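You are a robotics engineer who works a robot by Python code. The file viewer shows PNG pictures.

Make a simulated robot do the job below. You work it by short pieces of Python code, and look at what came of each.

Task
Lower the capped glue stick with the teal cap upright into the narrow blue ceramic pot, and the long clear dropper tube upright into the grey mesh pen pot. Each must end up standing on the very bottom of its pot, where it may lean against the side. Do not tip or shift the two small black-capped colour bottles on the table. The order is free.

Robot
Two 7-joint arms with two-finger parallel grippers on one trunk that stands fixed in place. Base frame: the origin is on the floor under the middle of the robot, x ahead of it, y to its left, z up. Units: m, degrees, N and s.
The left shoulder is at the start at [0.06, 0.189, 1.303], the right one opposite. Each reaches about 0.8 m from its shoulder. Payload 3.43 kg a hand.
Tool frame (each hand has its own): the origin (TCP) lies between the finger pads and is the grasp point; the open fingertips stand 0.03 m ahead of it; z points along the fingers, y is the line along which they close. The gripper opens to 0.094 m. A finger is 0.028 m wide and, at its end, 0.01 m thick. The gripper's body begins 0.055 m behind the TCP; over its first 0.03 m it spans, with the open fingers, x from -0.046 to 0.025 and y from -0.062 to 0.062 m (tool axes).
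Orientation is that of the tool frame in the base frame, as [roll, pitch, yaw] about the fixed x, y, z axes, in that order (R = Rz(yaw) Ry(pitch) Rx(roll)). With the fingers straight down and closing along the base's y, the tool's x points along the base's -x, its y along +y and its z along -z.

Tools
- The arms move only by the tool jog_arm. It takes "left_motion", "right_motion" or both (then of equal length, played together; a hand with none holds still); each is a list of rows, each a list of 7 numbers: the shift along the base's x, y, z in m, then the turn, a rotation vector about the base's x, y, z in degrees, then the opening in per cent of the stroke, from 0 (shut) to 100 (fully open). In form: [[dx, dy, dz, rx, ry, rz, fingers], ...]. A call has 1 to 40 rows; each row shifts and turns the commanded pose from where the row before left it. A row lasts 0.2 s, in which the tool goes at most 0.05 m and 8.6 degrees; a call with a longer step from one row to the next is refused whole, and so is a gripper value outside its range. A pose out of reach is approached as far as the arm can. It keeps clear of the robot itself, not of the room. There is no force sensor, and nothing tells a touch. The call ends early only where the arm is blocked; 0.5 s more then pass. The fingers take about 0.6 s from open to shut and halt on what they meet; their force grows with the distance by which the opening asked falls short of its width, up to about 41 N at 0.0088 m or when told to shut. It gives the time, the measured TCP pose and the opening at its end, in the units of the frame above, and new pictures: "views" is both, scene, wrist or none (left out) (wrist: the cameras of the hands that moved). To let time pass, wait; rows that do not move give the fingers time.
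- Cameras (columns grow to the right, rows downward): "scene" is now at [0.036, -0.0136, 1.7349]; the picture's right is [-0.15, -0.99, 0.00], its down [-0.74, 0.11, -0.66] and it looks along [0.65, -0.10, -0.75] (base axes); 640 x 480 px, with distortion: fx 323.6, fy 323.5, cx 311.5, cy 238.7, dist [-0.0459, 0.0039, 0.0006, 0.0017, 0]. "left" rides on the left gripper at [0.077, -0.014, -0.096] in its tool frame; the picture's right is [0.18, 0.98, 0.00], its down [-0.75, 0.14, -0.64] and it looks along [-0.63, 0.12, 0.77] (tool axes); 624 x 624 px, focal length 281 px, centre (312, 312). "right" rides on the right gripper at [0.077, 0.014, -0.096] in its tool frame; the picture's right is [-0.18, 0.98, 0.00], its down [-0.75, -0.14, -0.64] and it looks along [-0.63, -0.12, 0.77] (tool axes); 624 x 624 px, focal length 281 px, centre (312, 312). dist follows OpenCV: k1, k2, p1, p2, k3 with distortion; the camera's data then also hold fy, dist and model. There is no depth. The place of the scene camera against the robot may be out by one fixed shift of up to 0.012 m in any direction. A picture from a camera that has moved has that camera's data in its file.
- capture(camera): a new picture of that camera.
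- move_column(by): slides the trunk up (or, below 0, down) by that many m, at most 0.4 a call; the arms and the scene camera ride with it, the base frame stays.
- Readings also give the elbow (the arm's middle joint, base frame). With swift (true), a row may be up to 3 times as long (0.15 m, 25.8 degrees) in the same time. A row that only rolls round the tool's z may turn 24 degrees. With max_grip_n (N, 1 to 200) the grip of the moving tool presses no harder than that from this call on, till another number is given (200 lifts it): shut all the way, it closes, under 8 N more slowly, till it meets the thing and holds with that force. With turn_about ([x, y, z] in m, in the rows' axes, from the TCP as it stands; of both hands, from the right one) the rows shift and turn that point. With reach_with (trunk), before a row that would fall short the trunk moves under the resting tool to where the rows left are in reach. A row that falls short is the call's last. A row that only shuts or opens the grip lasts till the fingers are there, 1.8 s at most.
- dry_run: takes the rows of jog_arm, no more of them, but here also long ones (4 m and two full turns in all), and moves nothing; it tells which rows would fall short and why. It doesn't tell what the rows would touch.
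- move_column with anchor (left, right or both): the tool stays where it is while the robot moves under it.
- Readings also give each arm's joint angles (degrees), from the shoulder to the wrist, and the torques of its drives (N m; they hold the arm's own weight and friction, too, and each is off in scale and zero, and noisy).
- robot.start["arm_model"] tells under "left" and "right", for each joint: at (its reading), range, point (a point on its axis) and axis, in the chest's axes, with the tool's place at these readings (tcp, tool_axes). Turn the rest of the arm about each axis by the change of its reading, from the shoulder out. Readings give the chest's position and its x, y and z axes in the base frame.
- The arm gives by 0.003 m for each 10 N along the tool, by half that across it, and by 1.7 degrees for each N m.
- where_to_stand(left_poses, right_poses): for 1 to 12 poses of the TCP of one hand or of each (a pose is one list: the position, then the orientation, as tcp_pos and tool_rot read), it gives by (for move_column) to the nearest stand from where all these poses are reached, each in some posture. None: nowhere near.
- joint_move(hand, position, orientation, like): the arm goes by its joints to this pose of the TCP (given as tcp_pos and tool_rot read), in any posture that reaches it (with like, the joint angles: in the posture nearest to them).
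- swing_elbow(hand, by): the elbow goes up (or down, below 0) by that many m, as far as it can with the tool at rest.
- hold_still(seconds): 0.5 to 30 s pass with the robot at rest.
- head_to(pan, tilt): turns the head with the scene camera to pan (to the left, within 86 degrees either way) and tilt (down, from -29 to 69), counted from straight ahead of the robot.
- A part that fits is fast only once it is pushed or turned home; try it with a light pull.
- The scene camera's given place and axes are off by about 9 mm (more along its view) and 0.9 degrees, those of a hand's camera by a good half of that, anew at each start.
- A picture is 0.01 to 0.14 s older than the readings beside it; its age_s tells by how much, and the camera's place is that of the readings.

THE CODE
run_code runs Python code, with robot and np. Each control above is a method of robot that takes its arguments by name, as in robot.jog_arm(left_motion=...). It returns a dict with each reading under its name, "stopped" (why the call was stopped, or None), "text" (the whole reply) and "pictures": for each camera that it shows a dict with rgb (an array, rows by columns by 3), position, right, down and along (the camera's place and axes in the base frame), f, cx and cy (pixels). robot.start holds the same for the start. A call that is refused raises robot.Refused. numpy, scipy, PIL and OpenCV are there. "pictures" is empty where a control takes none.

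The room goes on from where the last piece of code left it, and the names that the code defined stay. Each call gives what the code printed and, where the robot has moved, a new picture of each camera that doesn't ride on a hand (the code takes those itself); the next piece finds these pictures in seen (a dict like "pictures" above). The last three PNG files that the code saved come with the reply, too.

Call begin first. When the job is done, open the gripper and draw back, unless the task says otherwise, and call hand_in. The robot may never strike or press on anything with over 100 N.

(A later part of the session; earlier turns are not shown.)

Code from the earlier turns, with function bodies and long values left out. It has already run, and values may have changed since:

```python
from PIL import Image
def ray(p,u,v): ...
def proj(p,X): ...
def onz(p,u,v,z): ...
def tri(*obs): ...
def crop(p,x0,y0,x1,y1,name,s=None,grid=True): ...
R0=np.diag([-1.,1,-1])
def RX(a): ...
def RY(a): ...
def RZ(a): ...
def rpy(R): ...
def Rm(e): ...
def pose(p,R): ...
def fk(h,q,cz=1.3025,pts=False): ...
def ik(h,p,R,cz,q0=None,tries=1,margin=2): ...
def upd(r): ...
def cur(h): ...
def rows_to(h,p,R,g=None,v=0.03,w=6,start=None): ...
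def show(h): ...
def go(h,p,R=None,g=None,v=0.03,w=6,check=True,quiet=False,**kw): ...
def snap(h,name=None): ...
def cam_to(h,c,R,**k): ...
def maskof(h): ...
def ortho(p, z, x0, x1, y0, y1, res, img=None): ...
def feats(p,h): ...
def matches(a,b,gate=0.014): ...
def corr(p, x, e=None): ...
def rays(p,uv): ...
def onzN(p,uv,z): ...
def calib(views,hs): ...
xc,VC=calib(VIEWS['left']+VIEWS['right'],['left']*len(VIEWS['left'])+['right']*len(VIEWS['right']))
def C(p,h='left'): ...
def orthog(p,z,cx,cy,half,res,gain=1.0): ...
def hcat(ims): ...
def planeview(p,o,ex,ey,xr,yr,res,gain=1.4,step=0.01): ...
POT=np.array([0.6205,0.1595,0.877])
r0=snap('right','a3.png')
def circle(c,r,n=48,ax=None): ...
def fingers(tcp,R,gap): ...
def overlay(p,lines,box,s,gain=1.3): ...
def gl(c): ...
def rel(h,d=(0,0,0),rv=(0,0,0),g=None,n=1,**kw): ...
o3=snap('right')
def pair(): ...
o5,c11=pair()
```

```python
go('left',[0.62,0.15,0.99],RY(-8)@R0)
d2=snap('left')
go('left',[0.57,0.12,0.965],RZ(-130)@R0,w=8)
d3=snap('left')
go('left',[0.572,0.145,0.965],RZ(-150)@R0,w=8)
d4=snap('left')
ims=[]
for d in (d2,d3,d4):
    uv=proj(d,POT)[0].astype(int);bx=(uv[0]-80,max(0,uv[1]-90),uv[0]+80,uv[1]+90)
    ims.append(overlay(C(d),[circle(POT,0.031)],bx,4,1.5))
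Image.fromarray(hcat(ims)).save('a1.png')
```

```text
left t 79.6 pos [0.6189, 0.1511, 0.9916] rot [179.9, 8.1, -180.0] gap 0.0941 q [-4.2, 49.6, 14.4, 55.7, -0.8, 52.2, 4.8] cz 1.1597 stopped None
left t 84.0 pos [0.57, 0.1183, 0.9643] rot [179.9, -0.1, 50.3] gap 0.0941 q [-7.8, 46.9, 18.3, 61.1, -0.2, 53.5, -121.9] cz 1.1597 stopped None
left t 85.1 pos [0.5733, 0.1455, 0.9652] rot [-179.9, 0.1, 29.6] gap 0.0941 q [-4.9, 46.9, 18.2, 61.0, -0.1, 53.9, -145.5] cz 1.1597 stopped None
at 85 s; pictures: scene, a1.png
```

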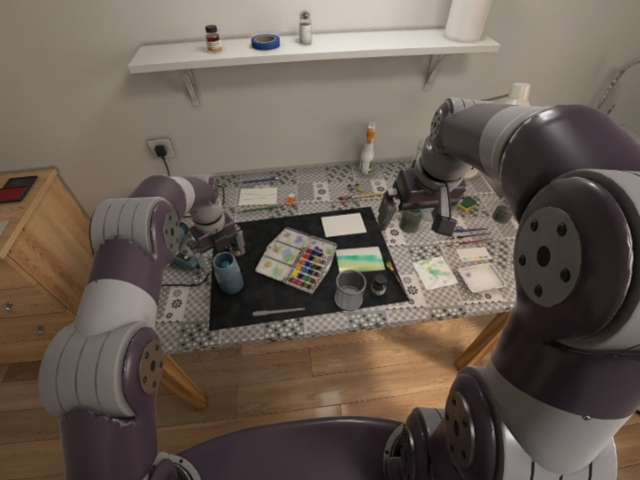

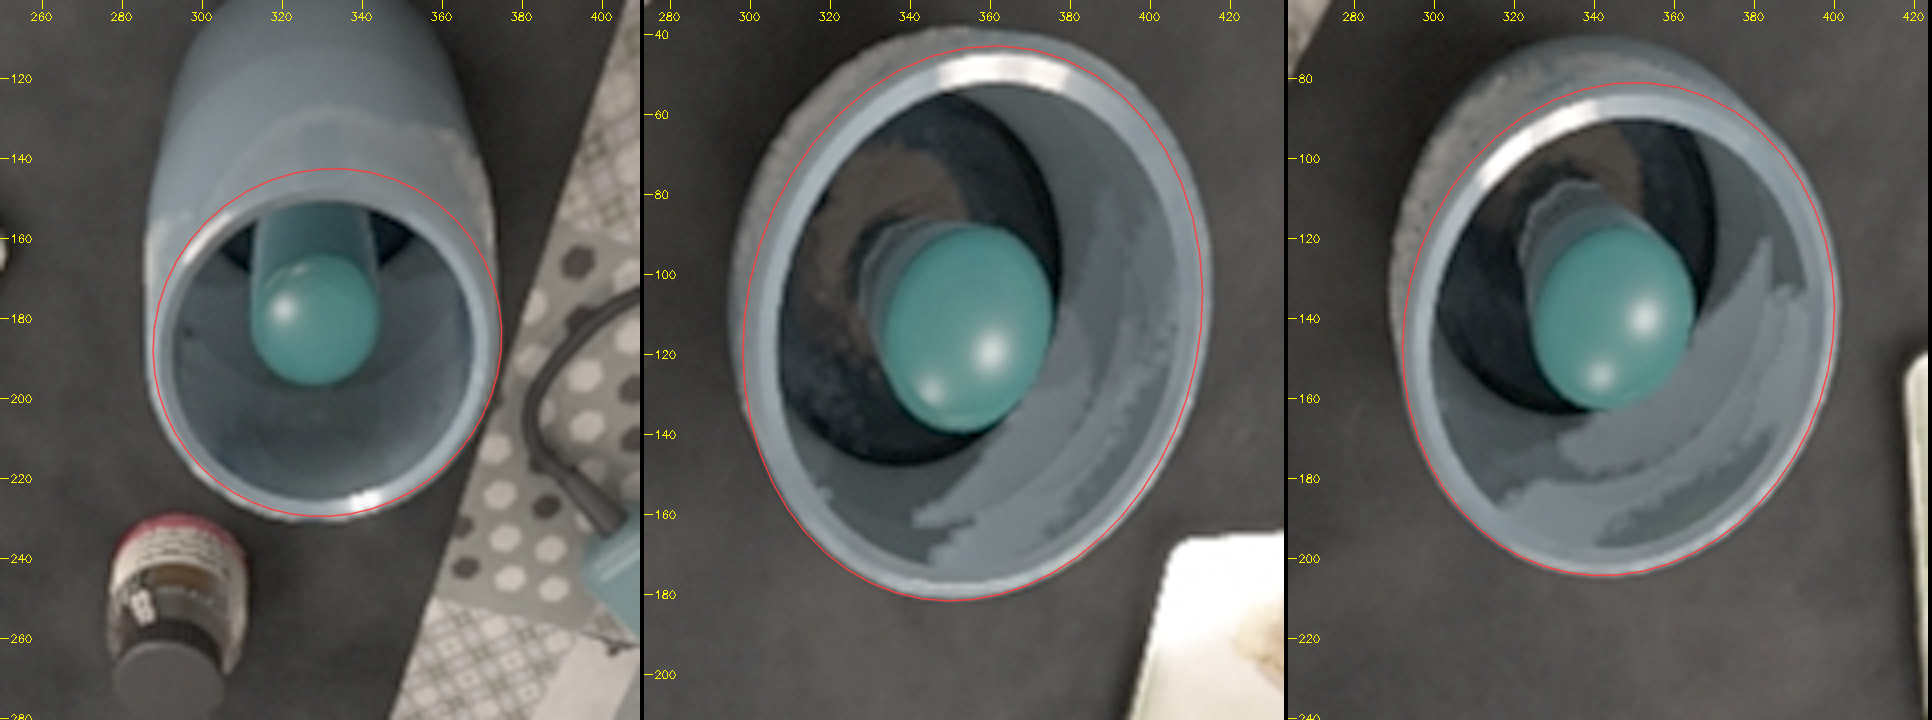

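```python
print('glue top',tri((C(d2),328.2,180.2),(C(d3),354.5,113.5),(C(d4),344.7,139.5)))
AP=20
Rp=RZ(90)@RY(AP)@R0
CB=np.array([-0.014,0,0.03]);offp=Rp@CB;print(offp)
go('left',[0.50,0.11,1.0],RZ(-60)@R0,w=8)
go('left',[0.50,0.09,1.0],RZ(30)@R0,w=8)
go('left',np.array([0.5045,0.06,0.90])-offp,Rp,g=40,w=8)
e1=snap('left','a1.png')
```

```text
glue top (array([0.6233, 0.1592, 0.8515]), [0.0008, 0.0005, 0.0006])
[ 6.42839646e-19  2.89509239e-03 -3.29790606e-02]
left t 88.0 pos [0.4989, 0.1107, 1.0008] rot [179.8, -0.1, 120.3] gap 0.0941 q [-10.2, 28.2, 25.3, 79.7, -0.2, 46.8, -49.3] cz 1.1597 stopped None
left t 90.9 pos [0.5001, 0.0893, 0.9985] rot [-179.9, -0.1, -150.0] gap 0.0941 q [-12.6, 29.5, 24.8, 78.4, 0.2, 47.3, 42.5] cz 1.1593 stopped None
left t 93.5 pos [0.5031, 0.0582, 0.9348] rot [179.9, -19.9, -89.7] gap 0.0579 q [-7.8, 36.7, 28.7, 77.3, 32.6, 39.0, 72.1] cz 1.1593 stopped None
at 94 s; pictures: scene, a1.png
```

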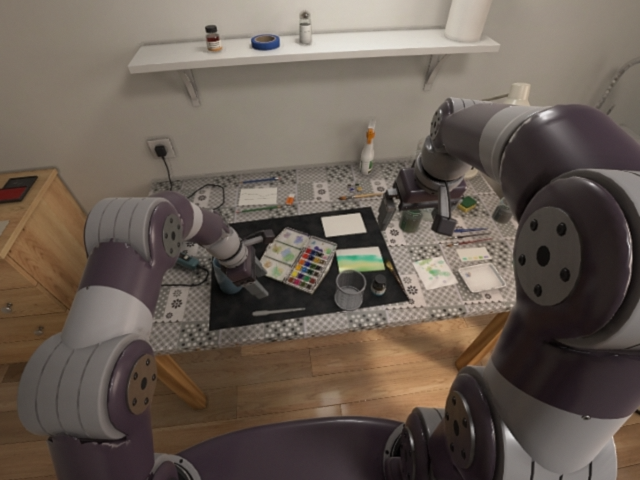

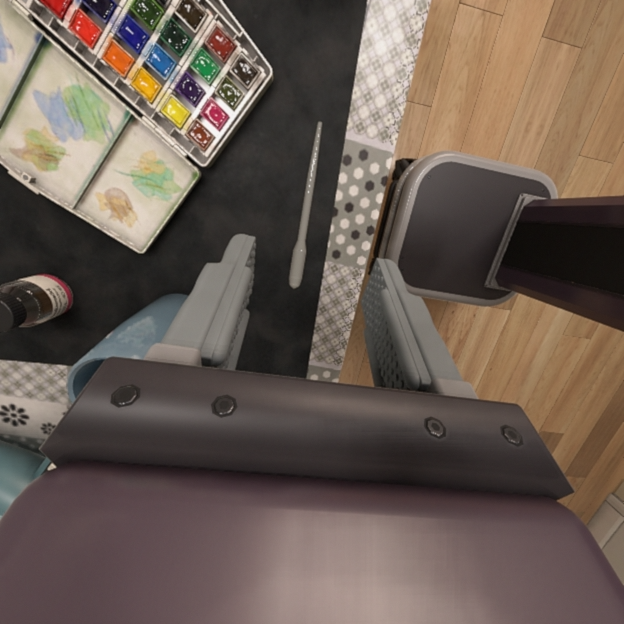

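```python
upd(robot.hold_still(seconds=0.5));show('left')
go('left',np.array([0.5045,0.078,0.82])-offp,Rp,v=0.015)
e2=snap('left','a2.png')
ims=[orthog(C(p),0.758,0.505,0.02,0.1,0.0002,1.3)[350:650,:1000] for p in (e1,e2,d3)]
Image.fromarray(np.vstack(ims)).save('a1.png')
ims=[orthog(p,0.847,0.517,-0.192,0.055,0.00022,1.3)[:500,:500] for p in (VC[7],VC[1],C(r0,'right'))]
ims2=[orthog(p,0.755,0.517,-0.192,0.055,0.00022,1.3)[:500,:500] for p in (VC[7],VC[1],C(r0,'right'))]
Image.fromarray(np.vstack([np.hstack(ims),np.hstack(ims2)])).save('a3.png')
for az in (-40,-55):
  for pt in (70,55):
    Rf=RZ(az)@RY(-pt)@R0
    ps=[np.array([0.517,-0.192,z])-Rf@np.array([0,0,0.026]) for z in (0.88,1.01)]
    print(az,pt,robot.where_to_stand(left_poses=[pose(p,Rf) for p in ps])['text'],[ik('left',p,Rf,1.16,q0=[-40,20,40,80,0,-20,0],tries=3) for p in ps])
```

```text
left t 94.9 pos [0.504, 0.0589, 0.9348] rot [-179.9, -20.0, -89.9] gap 0.0399 q [-7.7, 36.6, 28.7, 77.4, 32.5, 39.0, 72.0] cz 1.1593 stopped None
left t 96.9 pos [0.5048, 0.0748, 0.8524] rot [180.0, -20.0, -90.0] gap 0.04 q [-5.6, 47.5, 31.9, 70.5, 37.7, 33.9, 63.2] cz 1.1593 stopped None
-40 70 by: 0.0 [(np.float64(0.0), array([-40.,  43.,  63.,  55.,  -0., -50.,   0.])), (np.float64(0.0), array([-40.,  27.,  43.,  85.,  -0., -46.,   0.]))]
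-40 55 by: 0.0 [(np.float64(0.0), array([-40.,  51.,  28.,  83.,  -0., -36.,   0.])), (np.float64(0.0), array([-40.,  24.,  39.,  82.,  -1., -20.,   0.]))]
-55 70 by: 0.0 [(np.float64(0.0), array([-31.,  52.,  44.,  68., -27., -55.,   8.])), (np.float64(0.0), array([-31.,  25.,  51.,  75., -32., -44.,  16.]))]
-55 55 by: 0.0 [(np.float64(0.0), array([-33.,  46.,  39.,  71., -33., -34.,  15.])), (np.float64(0.0), array([-33.,  25.,  40.,  78., -49., -24.,  33.]))]
at 97 s; pictures: scene, a2.png, a1.png, a3.png
```

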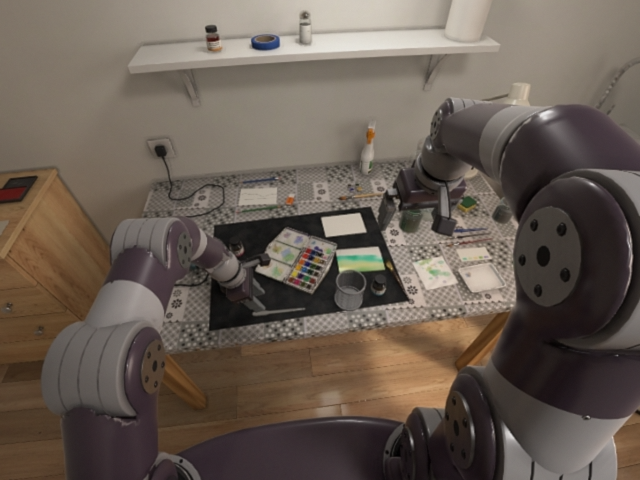

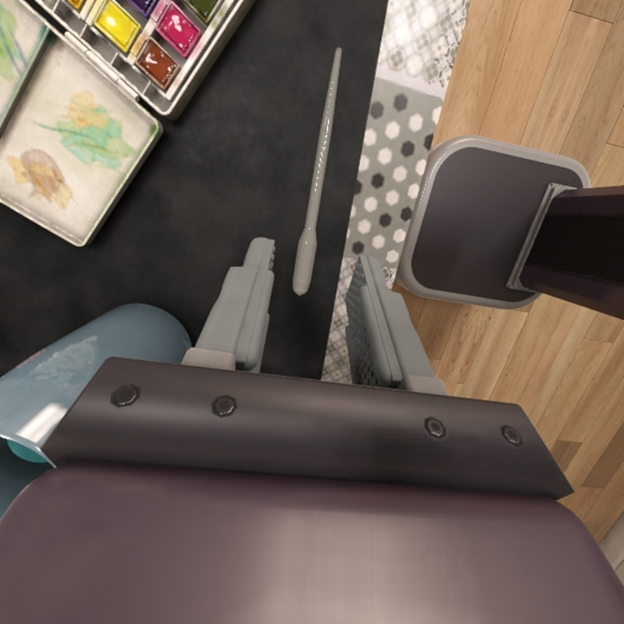

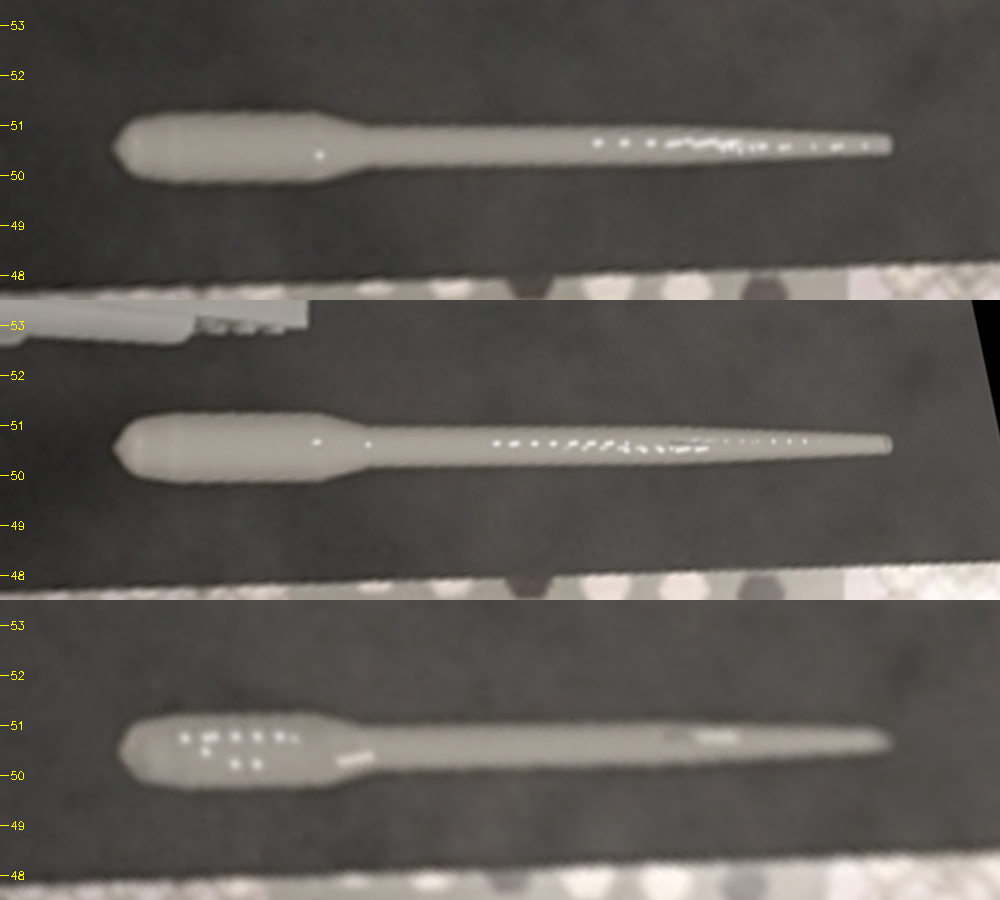

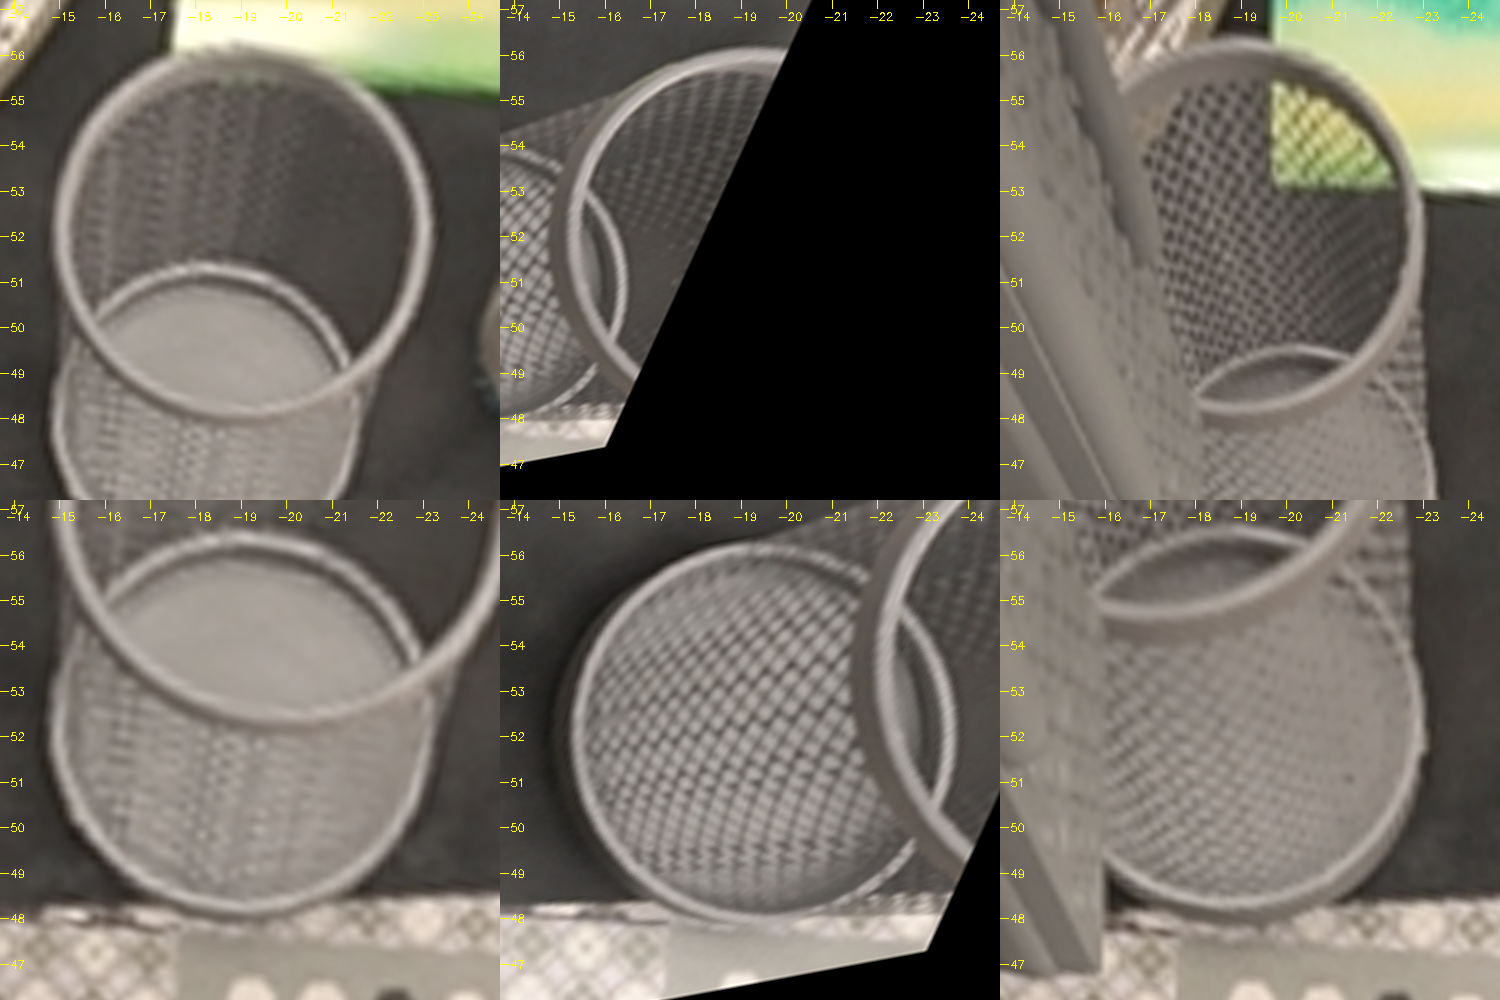

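```python
GP=np.array([0.5205,-0.1905,0.85])
go('left',np.array([0.5053,0.081,0.775])-offp,Rp,v=0.01,g=32)
go('left',np.array([0.5053,0.081,0.7535])-offp,Rp,v=0.004)
p,R=cur('left');print('corner',p+R@CB)
e3=snap('left','a2.png')
ax=[np.array([[0.5053,0.097,0.759],[0.506,-0.058,0.756]])]
Image.fromarray(overlay(C(e3),ax+fingers(e3['tcp'],e3['R'],e3['gap']),(230,170,400,350),5,1.0)).save('a1.png')
```

```text
left t 98.4 pos [0.5043, 0.0784, 0.8067] rot [180.0, -20.0, -90.0] gap 0.031 q [-5.1, 54.6, 32.5, 65.3, 40.0, 32.1, 59.9] cz 1.1593 stopped None
left t 99.9 pos [0.5061, 0.0774, 0.7881] rot [180.0, -20.0, -90.0] gap 0.031 q [-5.3, 58.4, 32.3, 62.5, 40.8, 31.5, 59.1] cz 1.1593 stopped None
corner [0.5061     0.08029509 0.75512094]
at 100 s; pictures: scene, a2.png, a1.png
```

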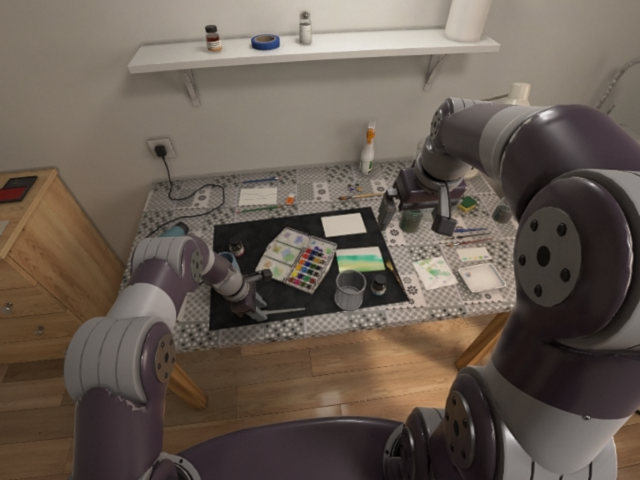

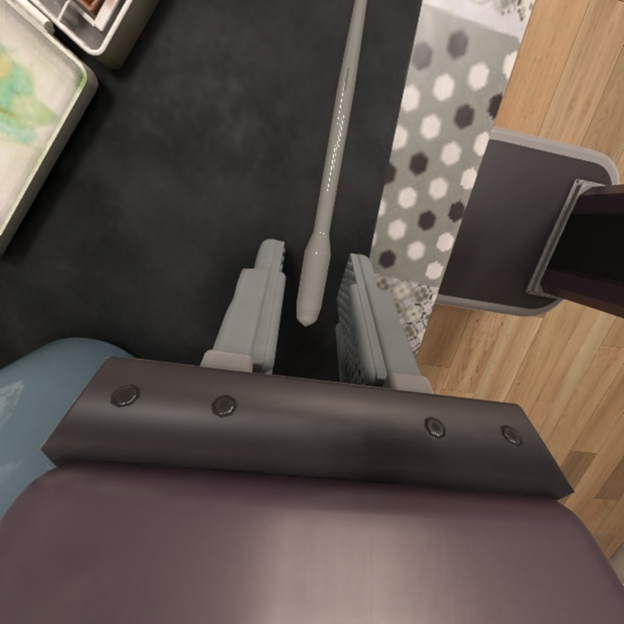

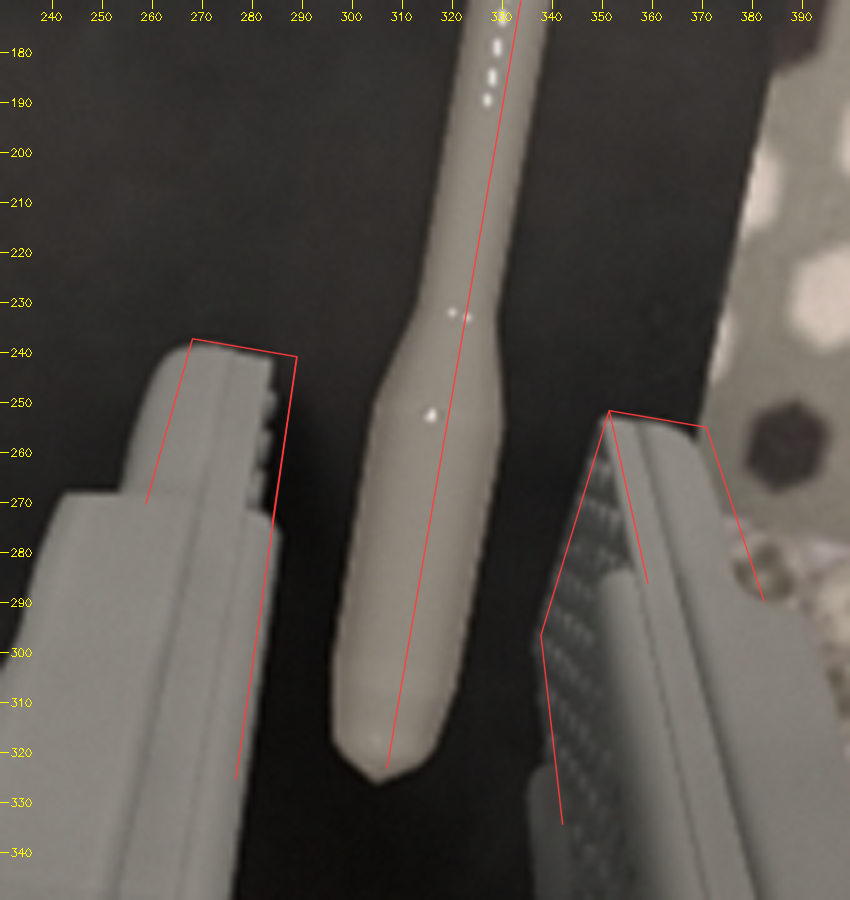

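```python
rel('left',(0,0,-0.0015),n=2)
rel('left',g=0,n=2,max_grip_n=10)
upd(robot.hold_still(seconds=1.0));show('left')
e4=snap('left')
rel('left',(0,0,0.012),n=4)
e5=snap('left')
Image.fromarray(hcat([crop(e3,240,0,400,350,None,3),crop(e4,240,0,400,350,None,3),crop(e5,240,0,400,350,None,3)])).save('a1.png')
```

```text
left t 100.7 pos [0.5074, 0.0787, 0.7846] rot [180.0, -20.0, -90.0] gap 0.031 q [-5.2, 58.9, 32.1, 62.2, 40.7, 31.5, 59.1] cz 1.1593 stopped None
left t 102.7 pos [0.5073, 0.0777, 0.784] rot [179.9, -20.0, -90.0] gap 0.0119 q [-5.3, 59.1, 31.9, 62.1, 40.5, 31.6, 59.5] cz 1.1593 stopped None
left t 103.7 pos [0.5073, 0.0777, 0.7841] rot [180.0, -20.0, -90.0] gap 0.0119 q [-5.3, 59.0, 31.9, 62.1, 40.5, 31.6, 59.4] cz 1.1593 stopped None
left t 105.0 pos [0.5074, 0.077, 0.7968] rot [180.0, -20.0, -90.0] gap 0.0119 q [-5.3, 56.8, 32.0, 63.8, 40.1, 31.8, 60.0] cz 1.1593 stopped None
at 105 s; pictures: scene, a1.png
```

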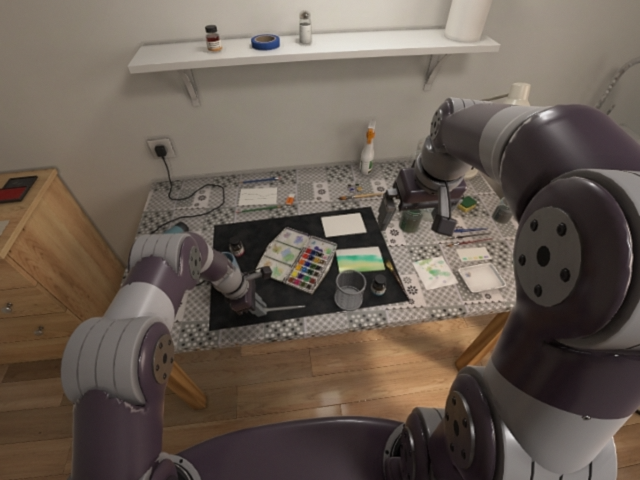

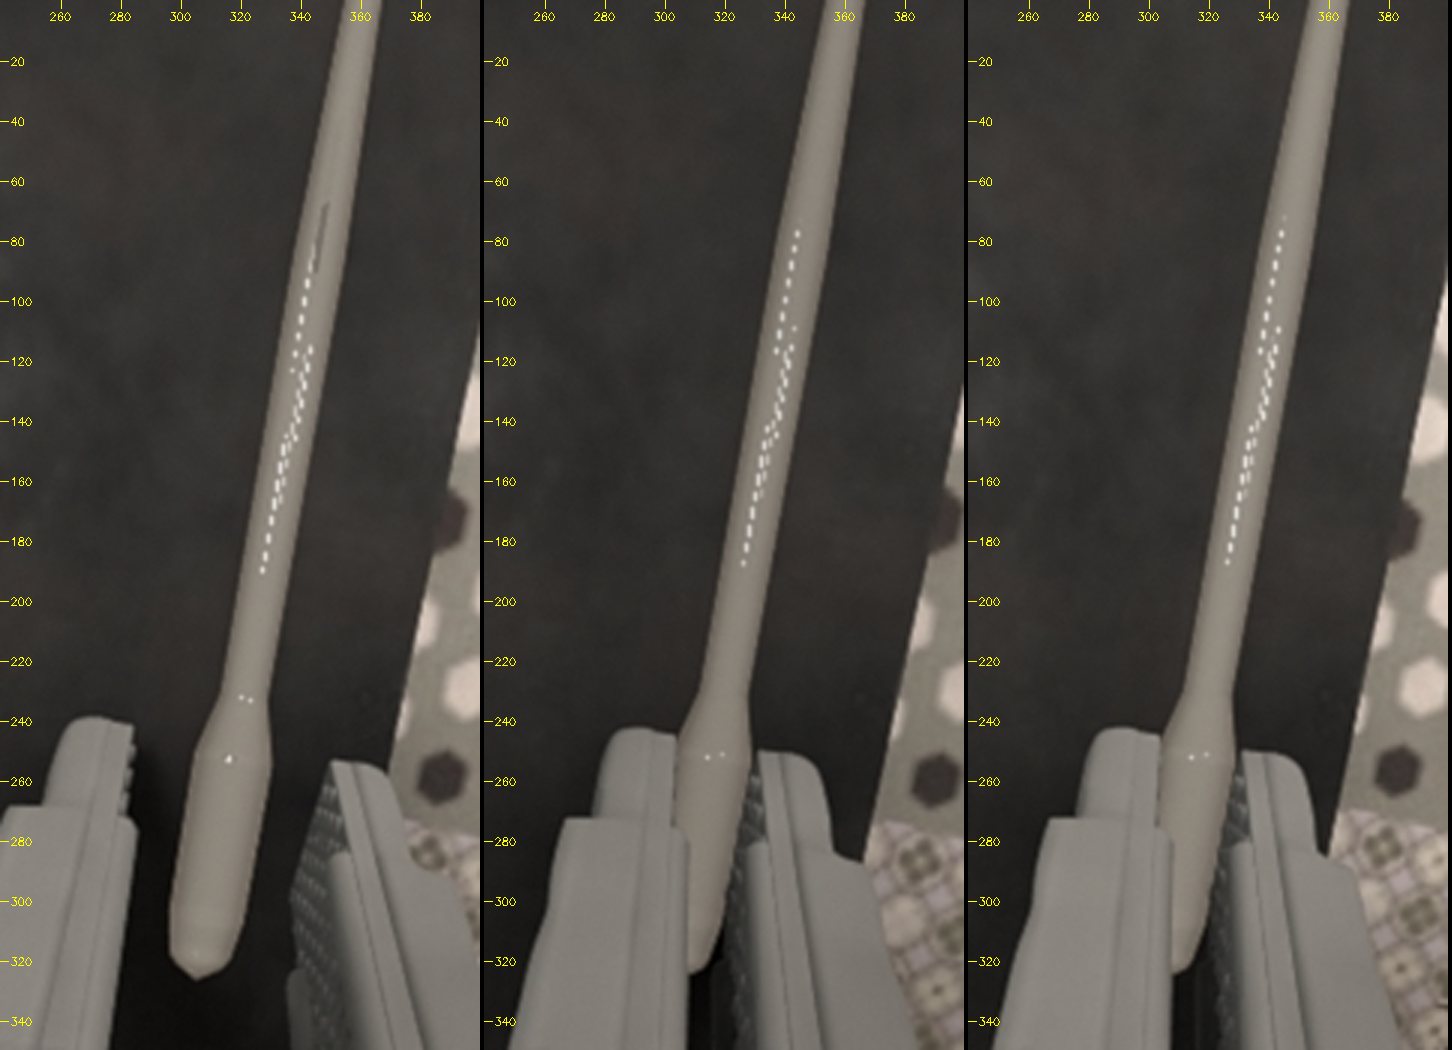

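```python
TIP=Rp.T@np.array([0,-0.136,-0.029]);TOP=Rp.T@np.array([-0.0007,0.019,-0.026]);print(TIP,TOP)
rel('left',(0,0,0.22),n=12)
go('right',[0.38,-0.40,1.12],RY(-5)@R0)
go('right',[0.37,-0.38,0.95],RZ(50)@RY(-38)@R0)
g1=snap('right','a1.png')
go('left',[0.43,-0.06,1.04],RZ(-34)@R0,v=0.02,w=6)
e6=snap('left','a2.png')
```

```text
[ 1.17879612e-01 -3.01980663e-17  7.37658255e-02] [-0.02674668  0.0007      0.01793363]
left t 107.8 pos [0.5059, 0.0778, 1.0161] rot [179.9, -19.9, -90.1] gap 0.0119 q [-5.2, 29.0, 23.3, 80.1, 26.8, 48.8, 77.0] cz 1.1593 stopped None
right t 110.2 pos [0.3802, -0.4007, 1.1207] rot [179.9, 5.0, 180.0] gap 0.094 q [35.2, 11.7, 10.3, 102.1, 3.8, 51.8, -37.4] cz 1.1593 stopped None
right t 112.7 pos [0.3699, -0.379, 0.9496] rot [179.7, 38.1, -130.2] gap 0.094 q [51.4, 26.7, 35.5, 94.8, 55.3, 47.4, -148.6] cz 1.1642 stopped None
left t 117.2 pos [0.431, -0.062, 1.0423] rot [-179.9, 0.2, 145.8] gap 0.0119 q [-34.0, 25.2, 23.6, 78.9, 0.2, 52.1, -0.2] cz 1.1629 stopped None
at 117 s; pictures: scene, a1.png, a2.png
```

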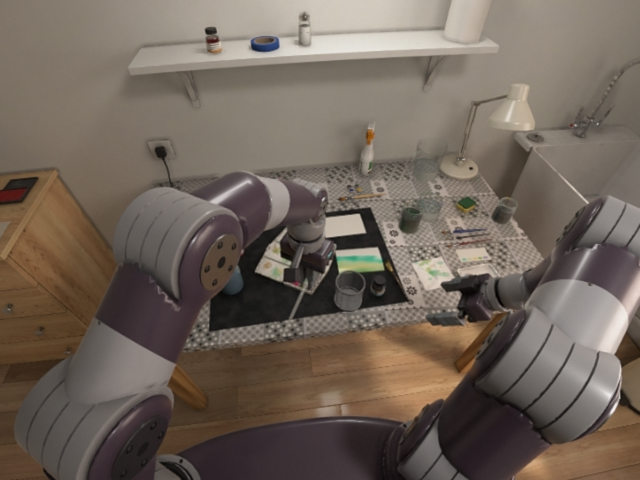

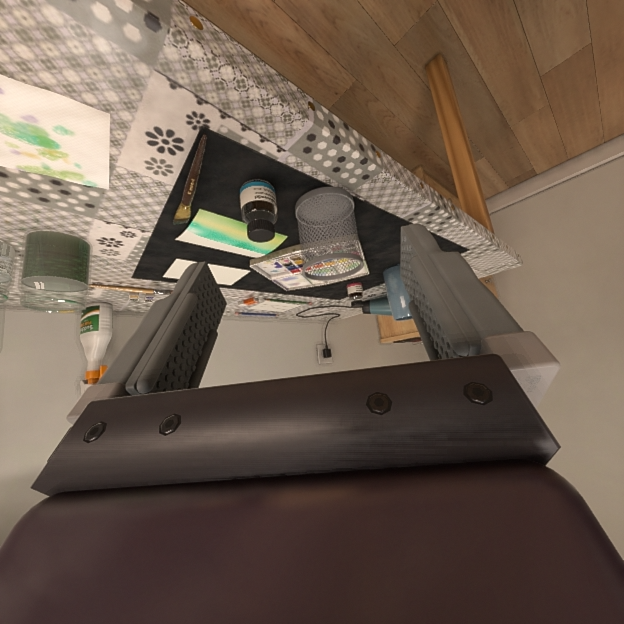

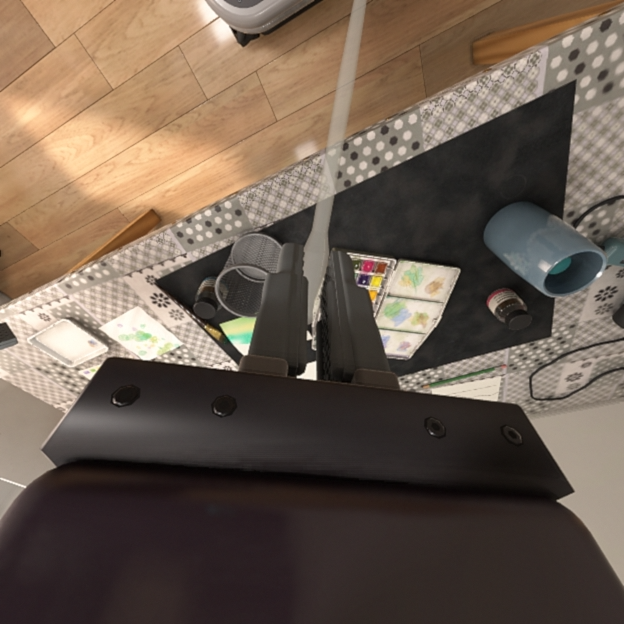

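```python
AZ=-39.5;U=np.array([np.cos(np.radians(AZ)),np.sin(np.radians(AZ)),0])
SH=np.array([0.061,0.189,0])
go('left',SH+0.46*U+[0,0,1.04],RZ(AZ)@R0,v=0.02)
Rf=RZ(AZ)@RY(-68.9)@R0
tip_t=GP+[0,0,0.04]
go('left',tip_t-Rf@TIP,Rf,v=0.015,w=4)
p,R=cur('left');print('tip',p+R@TIP,'top',p+R@TOP)
def obs(name='a1.png',box=(270,170,400,400),s=4):
    g=snap('right');p,R=cur('left')
    im=overlay(C(g,'right'),[np.array([p+R@TIP,p+R@TOP]),circle(GP,0.039),circle([*GP[:2],0.754],0.039)],box,s,1.2)[::-1,::-1]
    im2=overlay(C(g,'right'),[],box,s,1.2)[::-1,::-1]
    Image.fromarray(hcat([im,im2])).save(name);return g
g2=obs();e7=snap('left','a2.png')
```

```text
left t 118.3 pos [0.4152, -0.1041, 1.0399] rot [179.9, -0.3, 140.8] gap 0.0119 q [-39.3, 28.2, 22.4, 75.8, -0.1, 53.8, 0.2] cz 1.1629 stopped None
left t 122.5 pos [0.5012, -0.174, 1.0281] rot [179.8, 68.9, 140.4] gap 0.0119 q [-39.3, 22.0, 51.8, 78.7, -0.3, -41.4, 0.1] cz 1.168 stopped None
tip [ 0.52169288 -0.190619    0.8915685 ] top [ 0.52199496 -0.19021336  1.04659828]
at 122 s; pictures: scene, a1.png, a2.png
```

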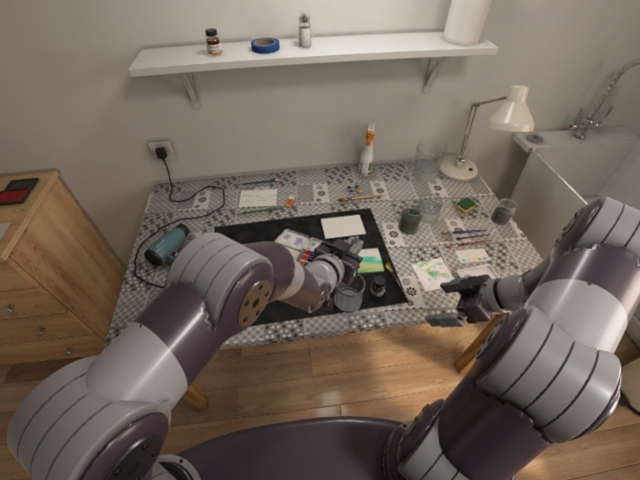

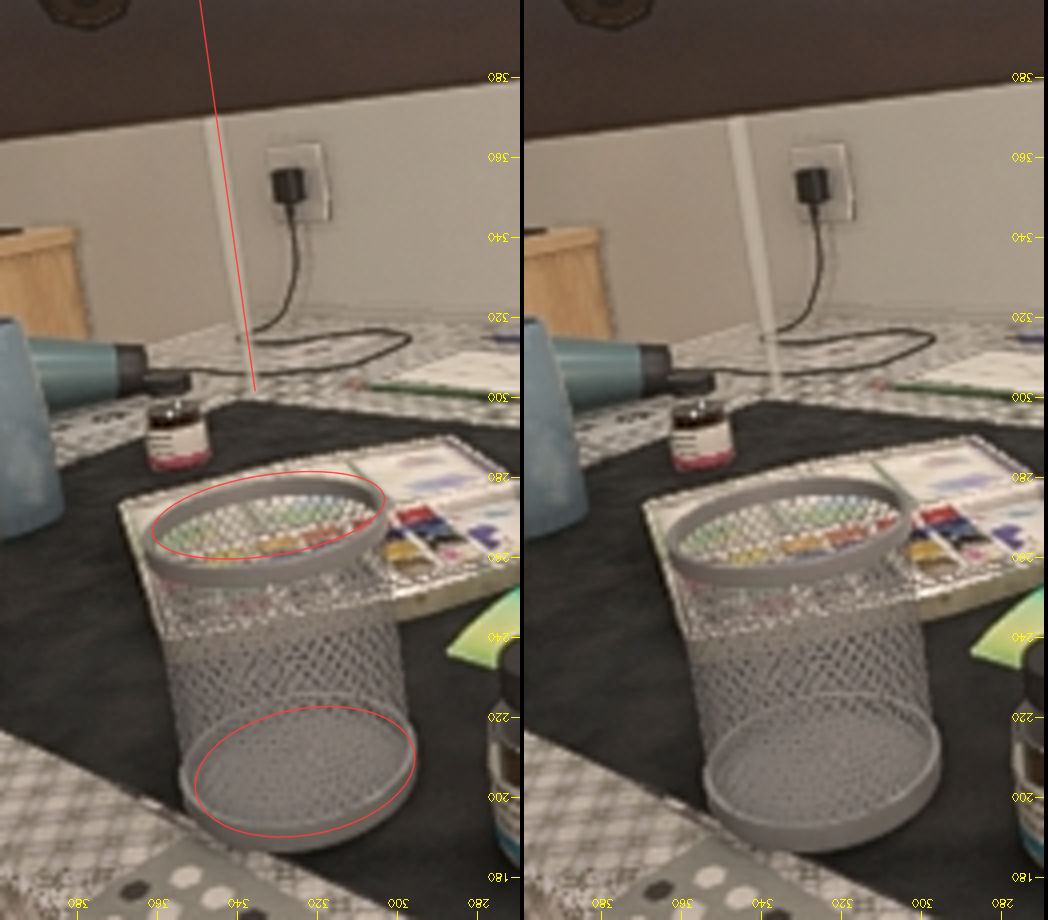

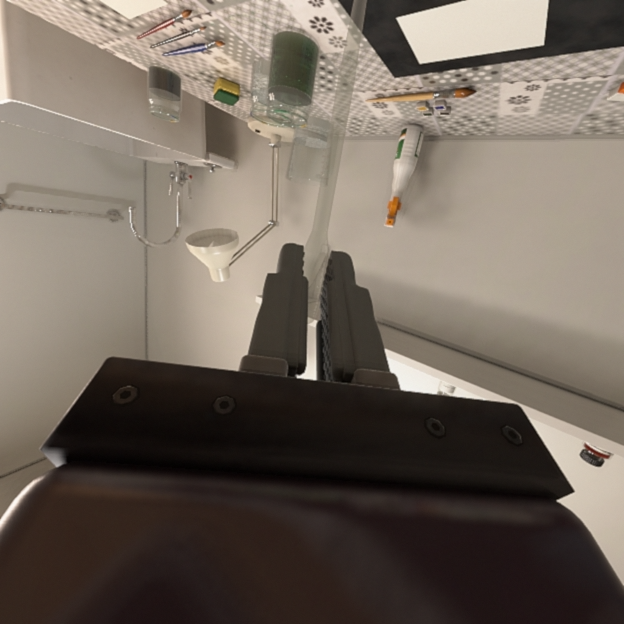

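```python
TP=GP+0.008*U
go('left',np.array([TP[0],TP[1],0.80])-Rf@TIP,Rf,v=0.012)
go('left',np.array([TP[0],TP[1],0.765])-Rf@TIP,Rf,v=0.007)
p,R=cur('left');print('tip',p+R@TIP)
g3=obs(box=(270,170,420,360));e8=snap('left','a2.png')
```

```text
left t 124.4 pos [0.5052, -0.1793, 0.9366] rot [179.8, 68.9, 140.4] gap 0.0119 q [-39.5, 38.7, 53.0, 67.9, 0.0, -48.6, 0.0] cz 1.168 stopped None
left t 125.8 pos [0.5063, -0.1786, 0.8992] rot [179.8, 68.9, 140.4] gap 0.0119 q [-39.3, 45.8, 52.6, 63.1, -0.3, -50.5, 0.0] cz 1.168 stopped None
tip [ 0.52679288 -0.195219    0.7626685 ]
at 126 s; pictures: scene, a1.png, a2.png
```

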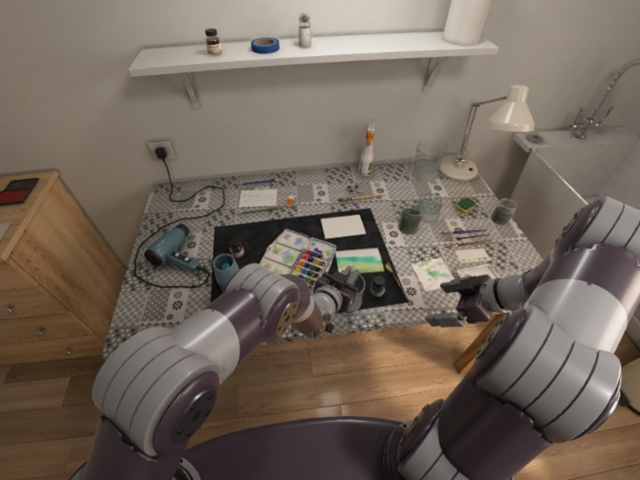

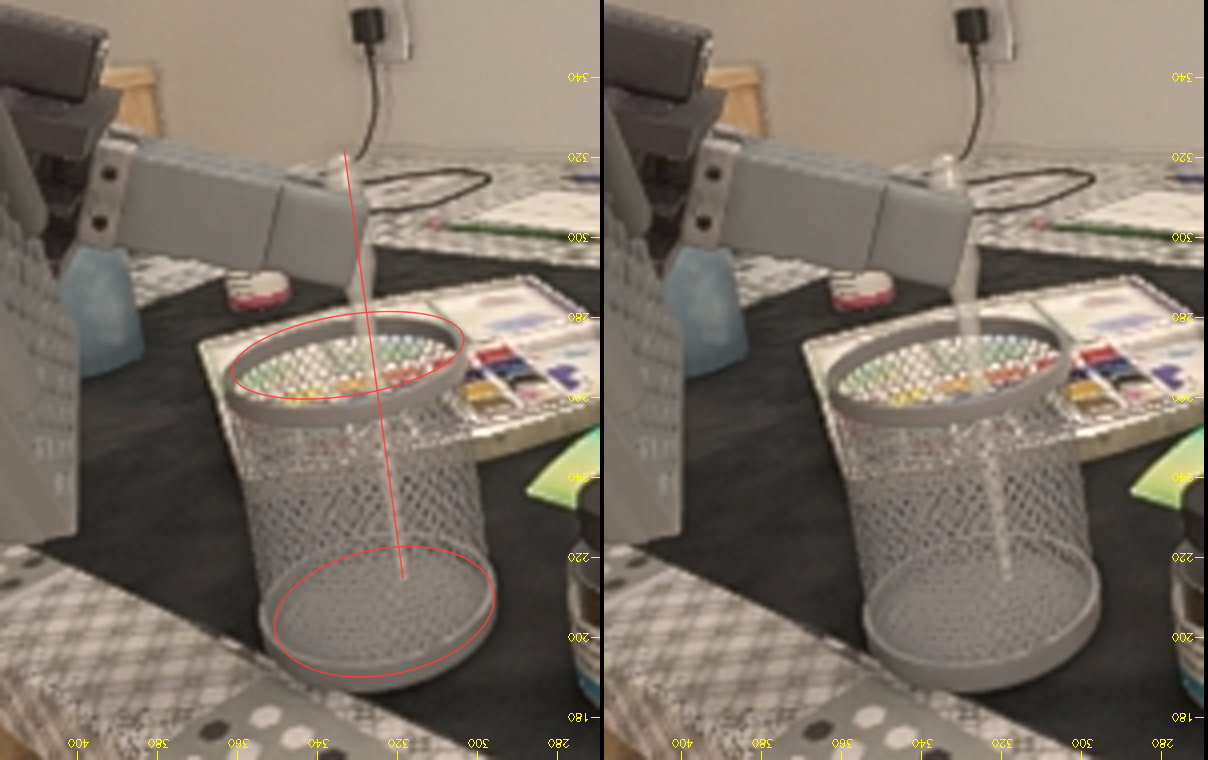

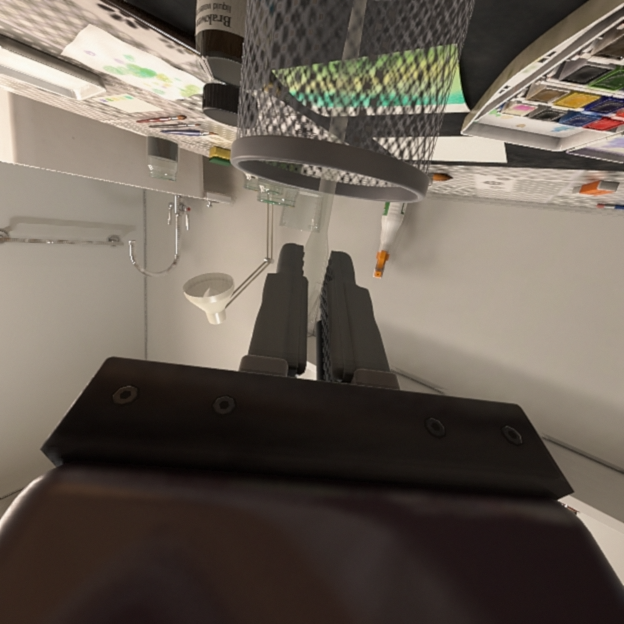

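```python
Rf2=RZ(AZ)@RY(-68.9+13)@R0
p,R=cur('left');tip=p+R@TIP
go('left',tip-Rf2@TIP,Rf2,v=0.004,w=1.5)
p,R=cur('left');print('tip',p+R@TIP)
g4=obs(box=(270,170,380,340),s=6);e9=snap('left','a2.png')
```

```text
left t 127.9 pos [0.5307, -0.1991, 0.9024] rot [-179.9, 56.1, 140.2] gap 0.0119 q [-39.1, 47.6, 43.3, 60.2, -1.5, -27.3, 1.0] cz 1.168 stopped None
tip [ 0.52714469 -0.19630541  0.76341601]
at 128 s; pictures: scene, a1.png, a2.png
```

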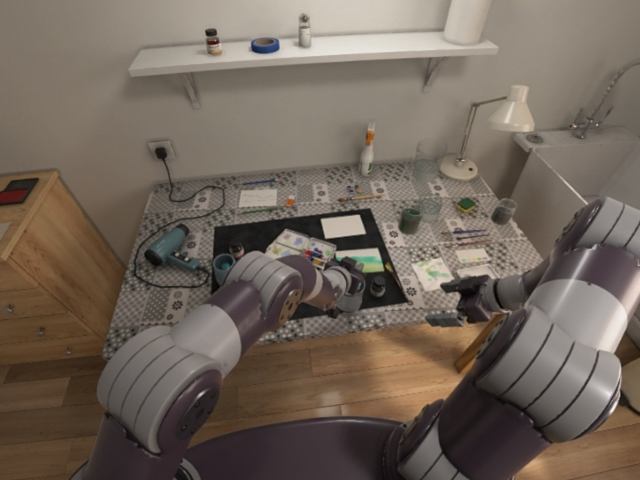

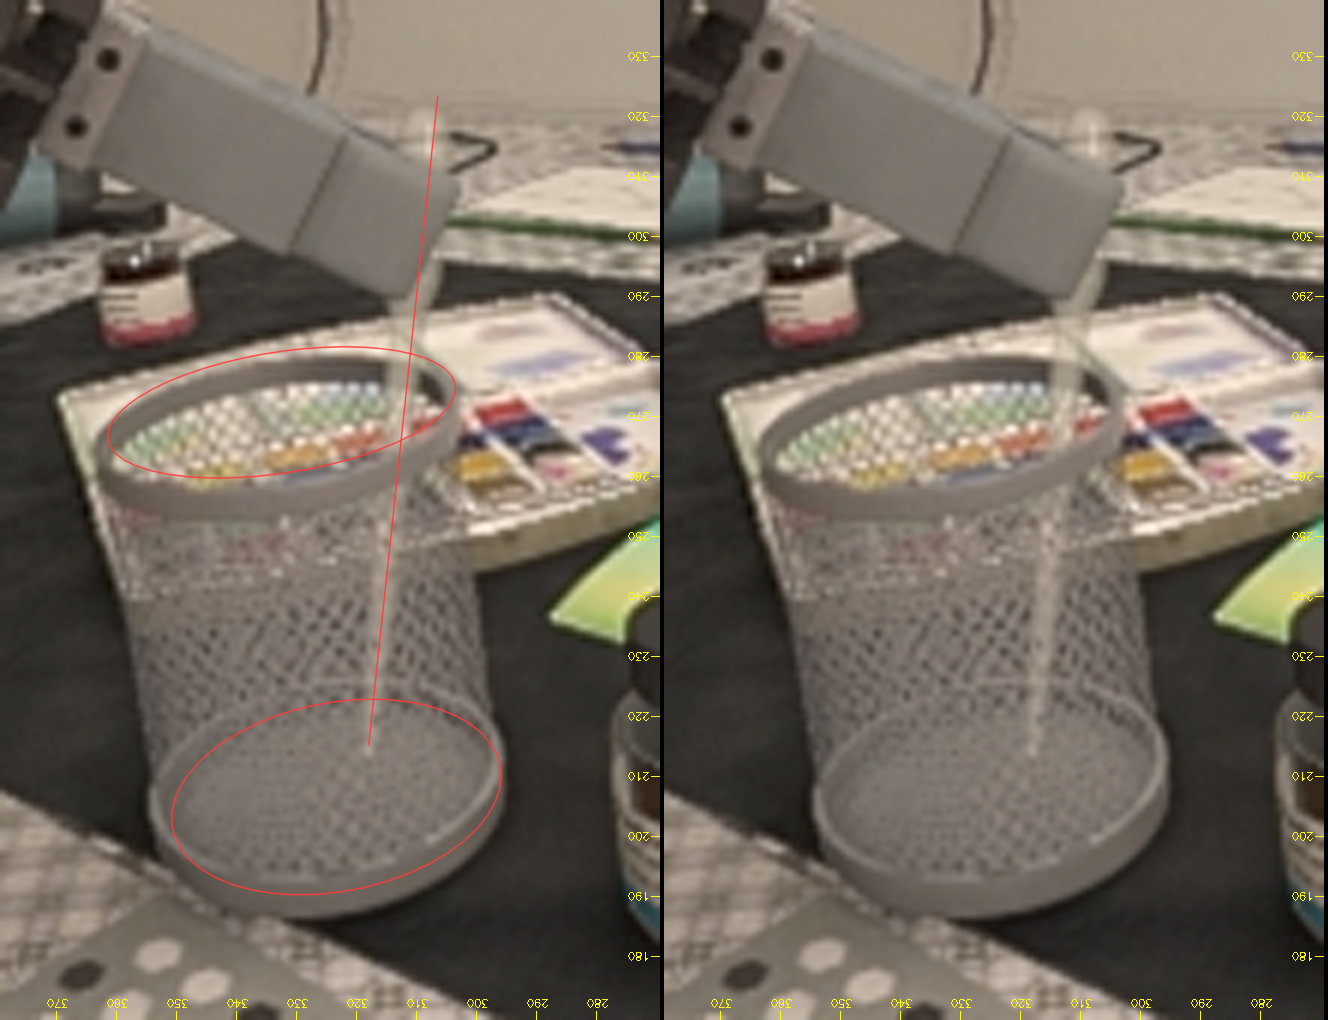

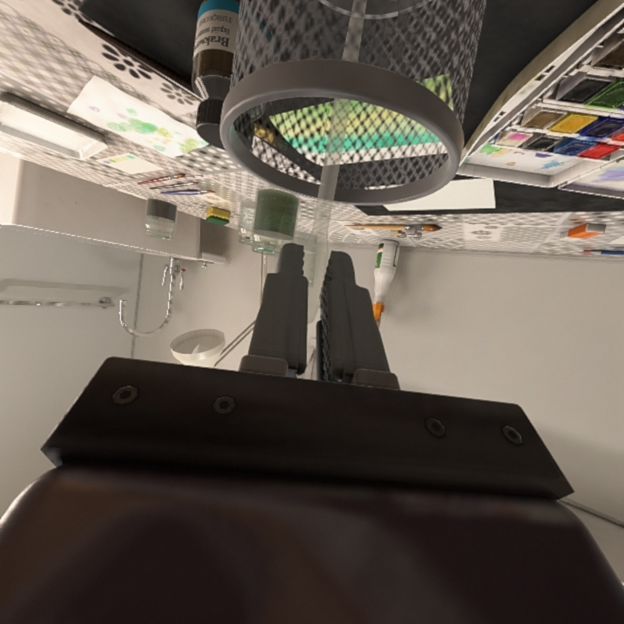

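```python
ims=[];own=[]
for dz in (-0.004,-0.002,-0.002):
    rel('left',(0,0,dz),n=2)
    p,R=cur('left');print('tip',(p+R@TIP).round(4))
    g=snap('right');e=snap('left')
    ims.append(crop(g,295,190,345,330,None,7)[::-1,::-1]);own.append(crop(e,290,200,345,345,None,6))
Image.fromarray(hcat([crop(g4,295,190,345,330,None,7)[::-1,::-1]]+ims)).save('a1.png')
Image.fromarray(hcat([crop(e9,290,200,345,345,None,6)]+own)).save('a2.png')
```

```text
left t 128.6 pos [0.5305, -0.1978, 0.898] rot [-179.9, 56.1, 140.2] gap 0.0119 q [-39.1, 48.3, 43.2, 59.7, -1.6, -27.4, 1.0] cz 1.168 stopped None
tip [ 0.5269 -0.195   0.759 ]
left t 129.2 pos [0.5311, -0.1973, 0.8978] rot [-179.9, 56.1, 140.2] gap 0.0119 q [-39.0, 48.6, 43.2, 59.5, -1.7, -27.5, 1.1] cz 1.168 stopped None
tip [ 0.5275 -0.1945  0.7588]
left t 129.9 pos [0.5325, -0.1976, 0.8951] rot [-179.9, 56.1, 140.2] gap 0.0119 q [-39.1, 49.0, 43.2, 59.2, -1.6, -27.6, 1.0] cz 1.168 stopped None
tip [ 0.5289 -0.1948  0.7561]
at 130 s; pictures: scene, a1.png, a2.png
```

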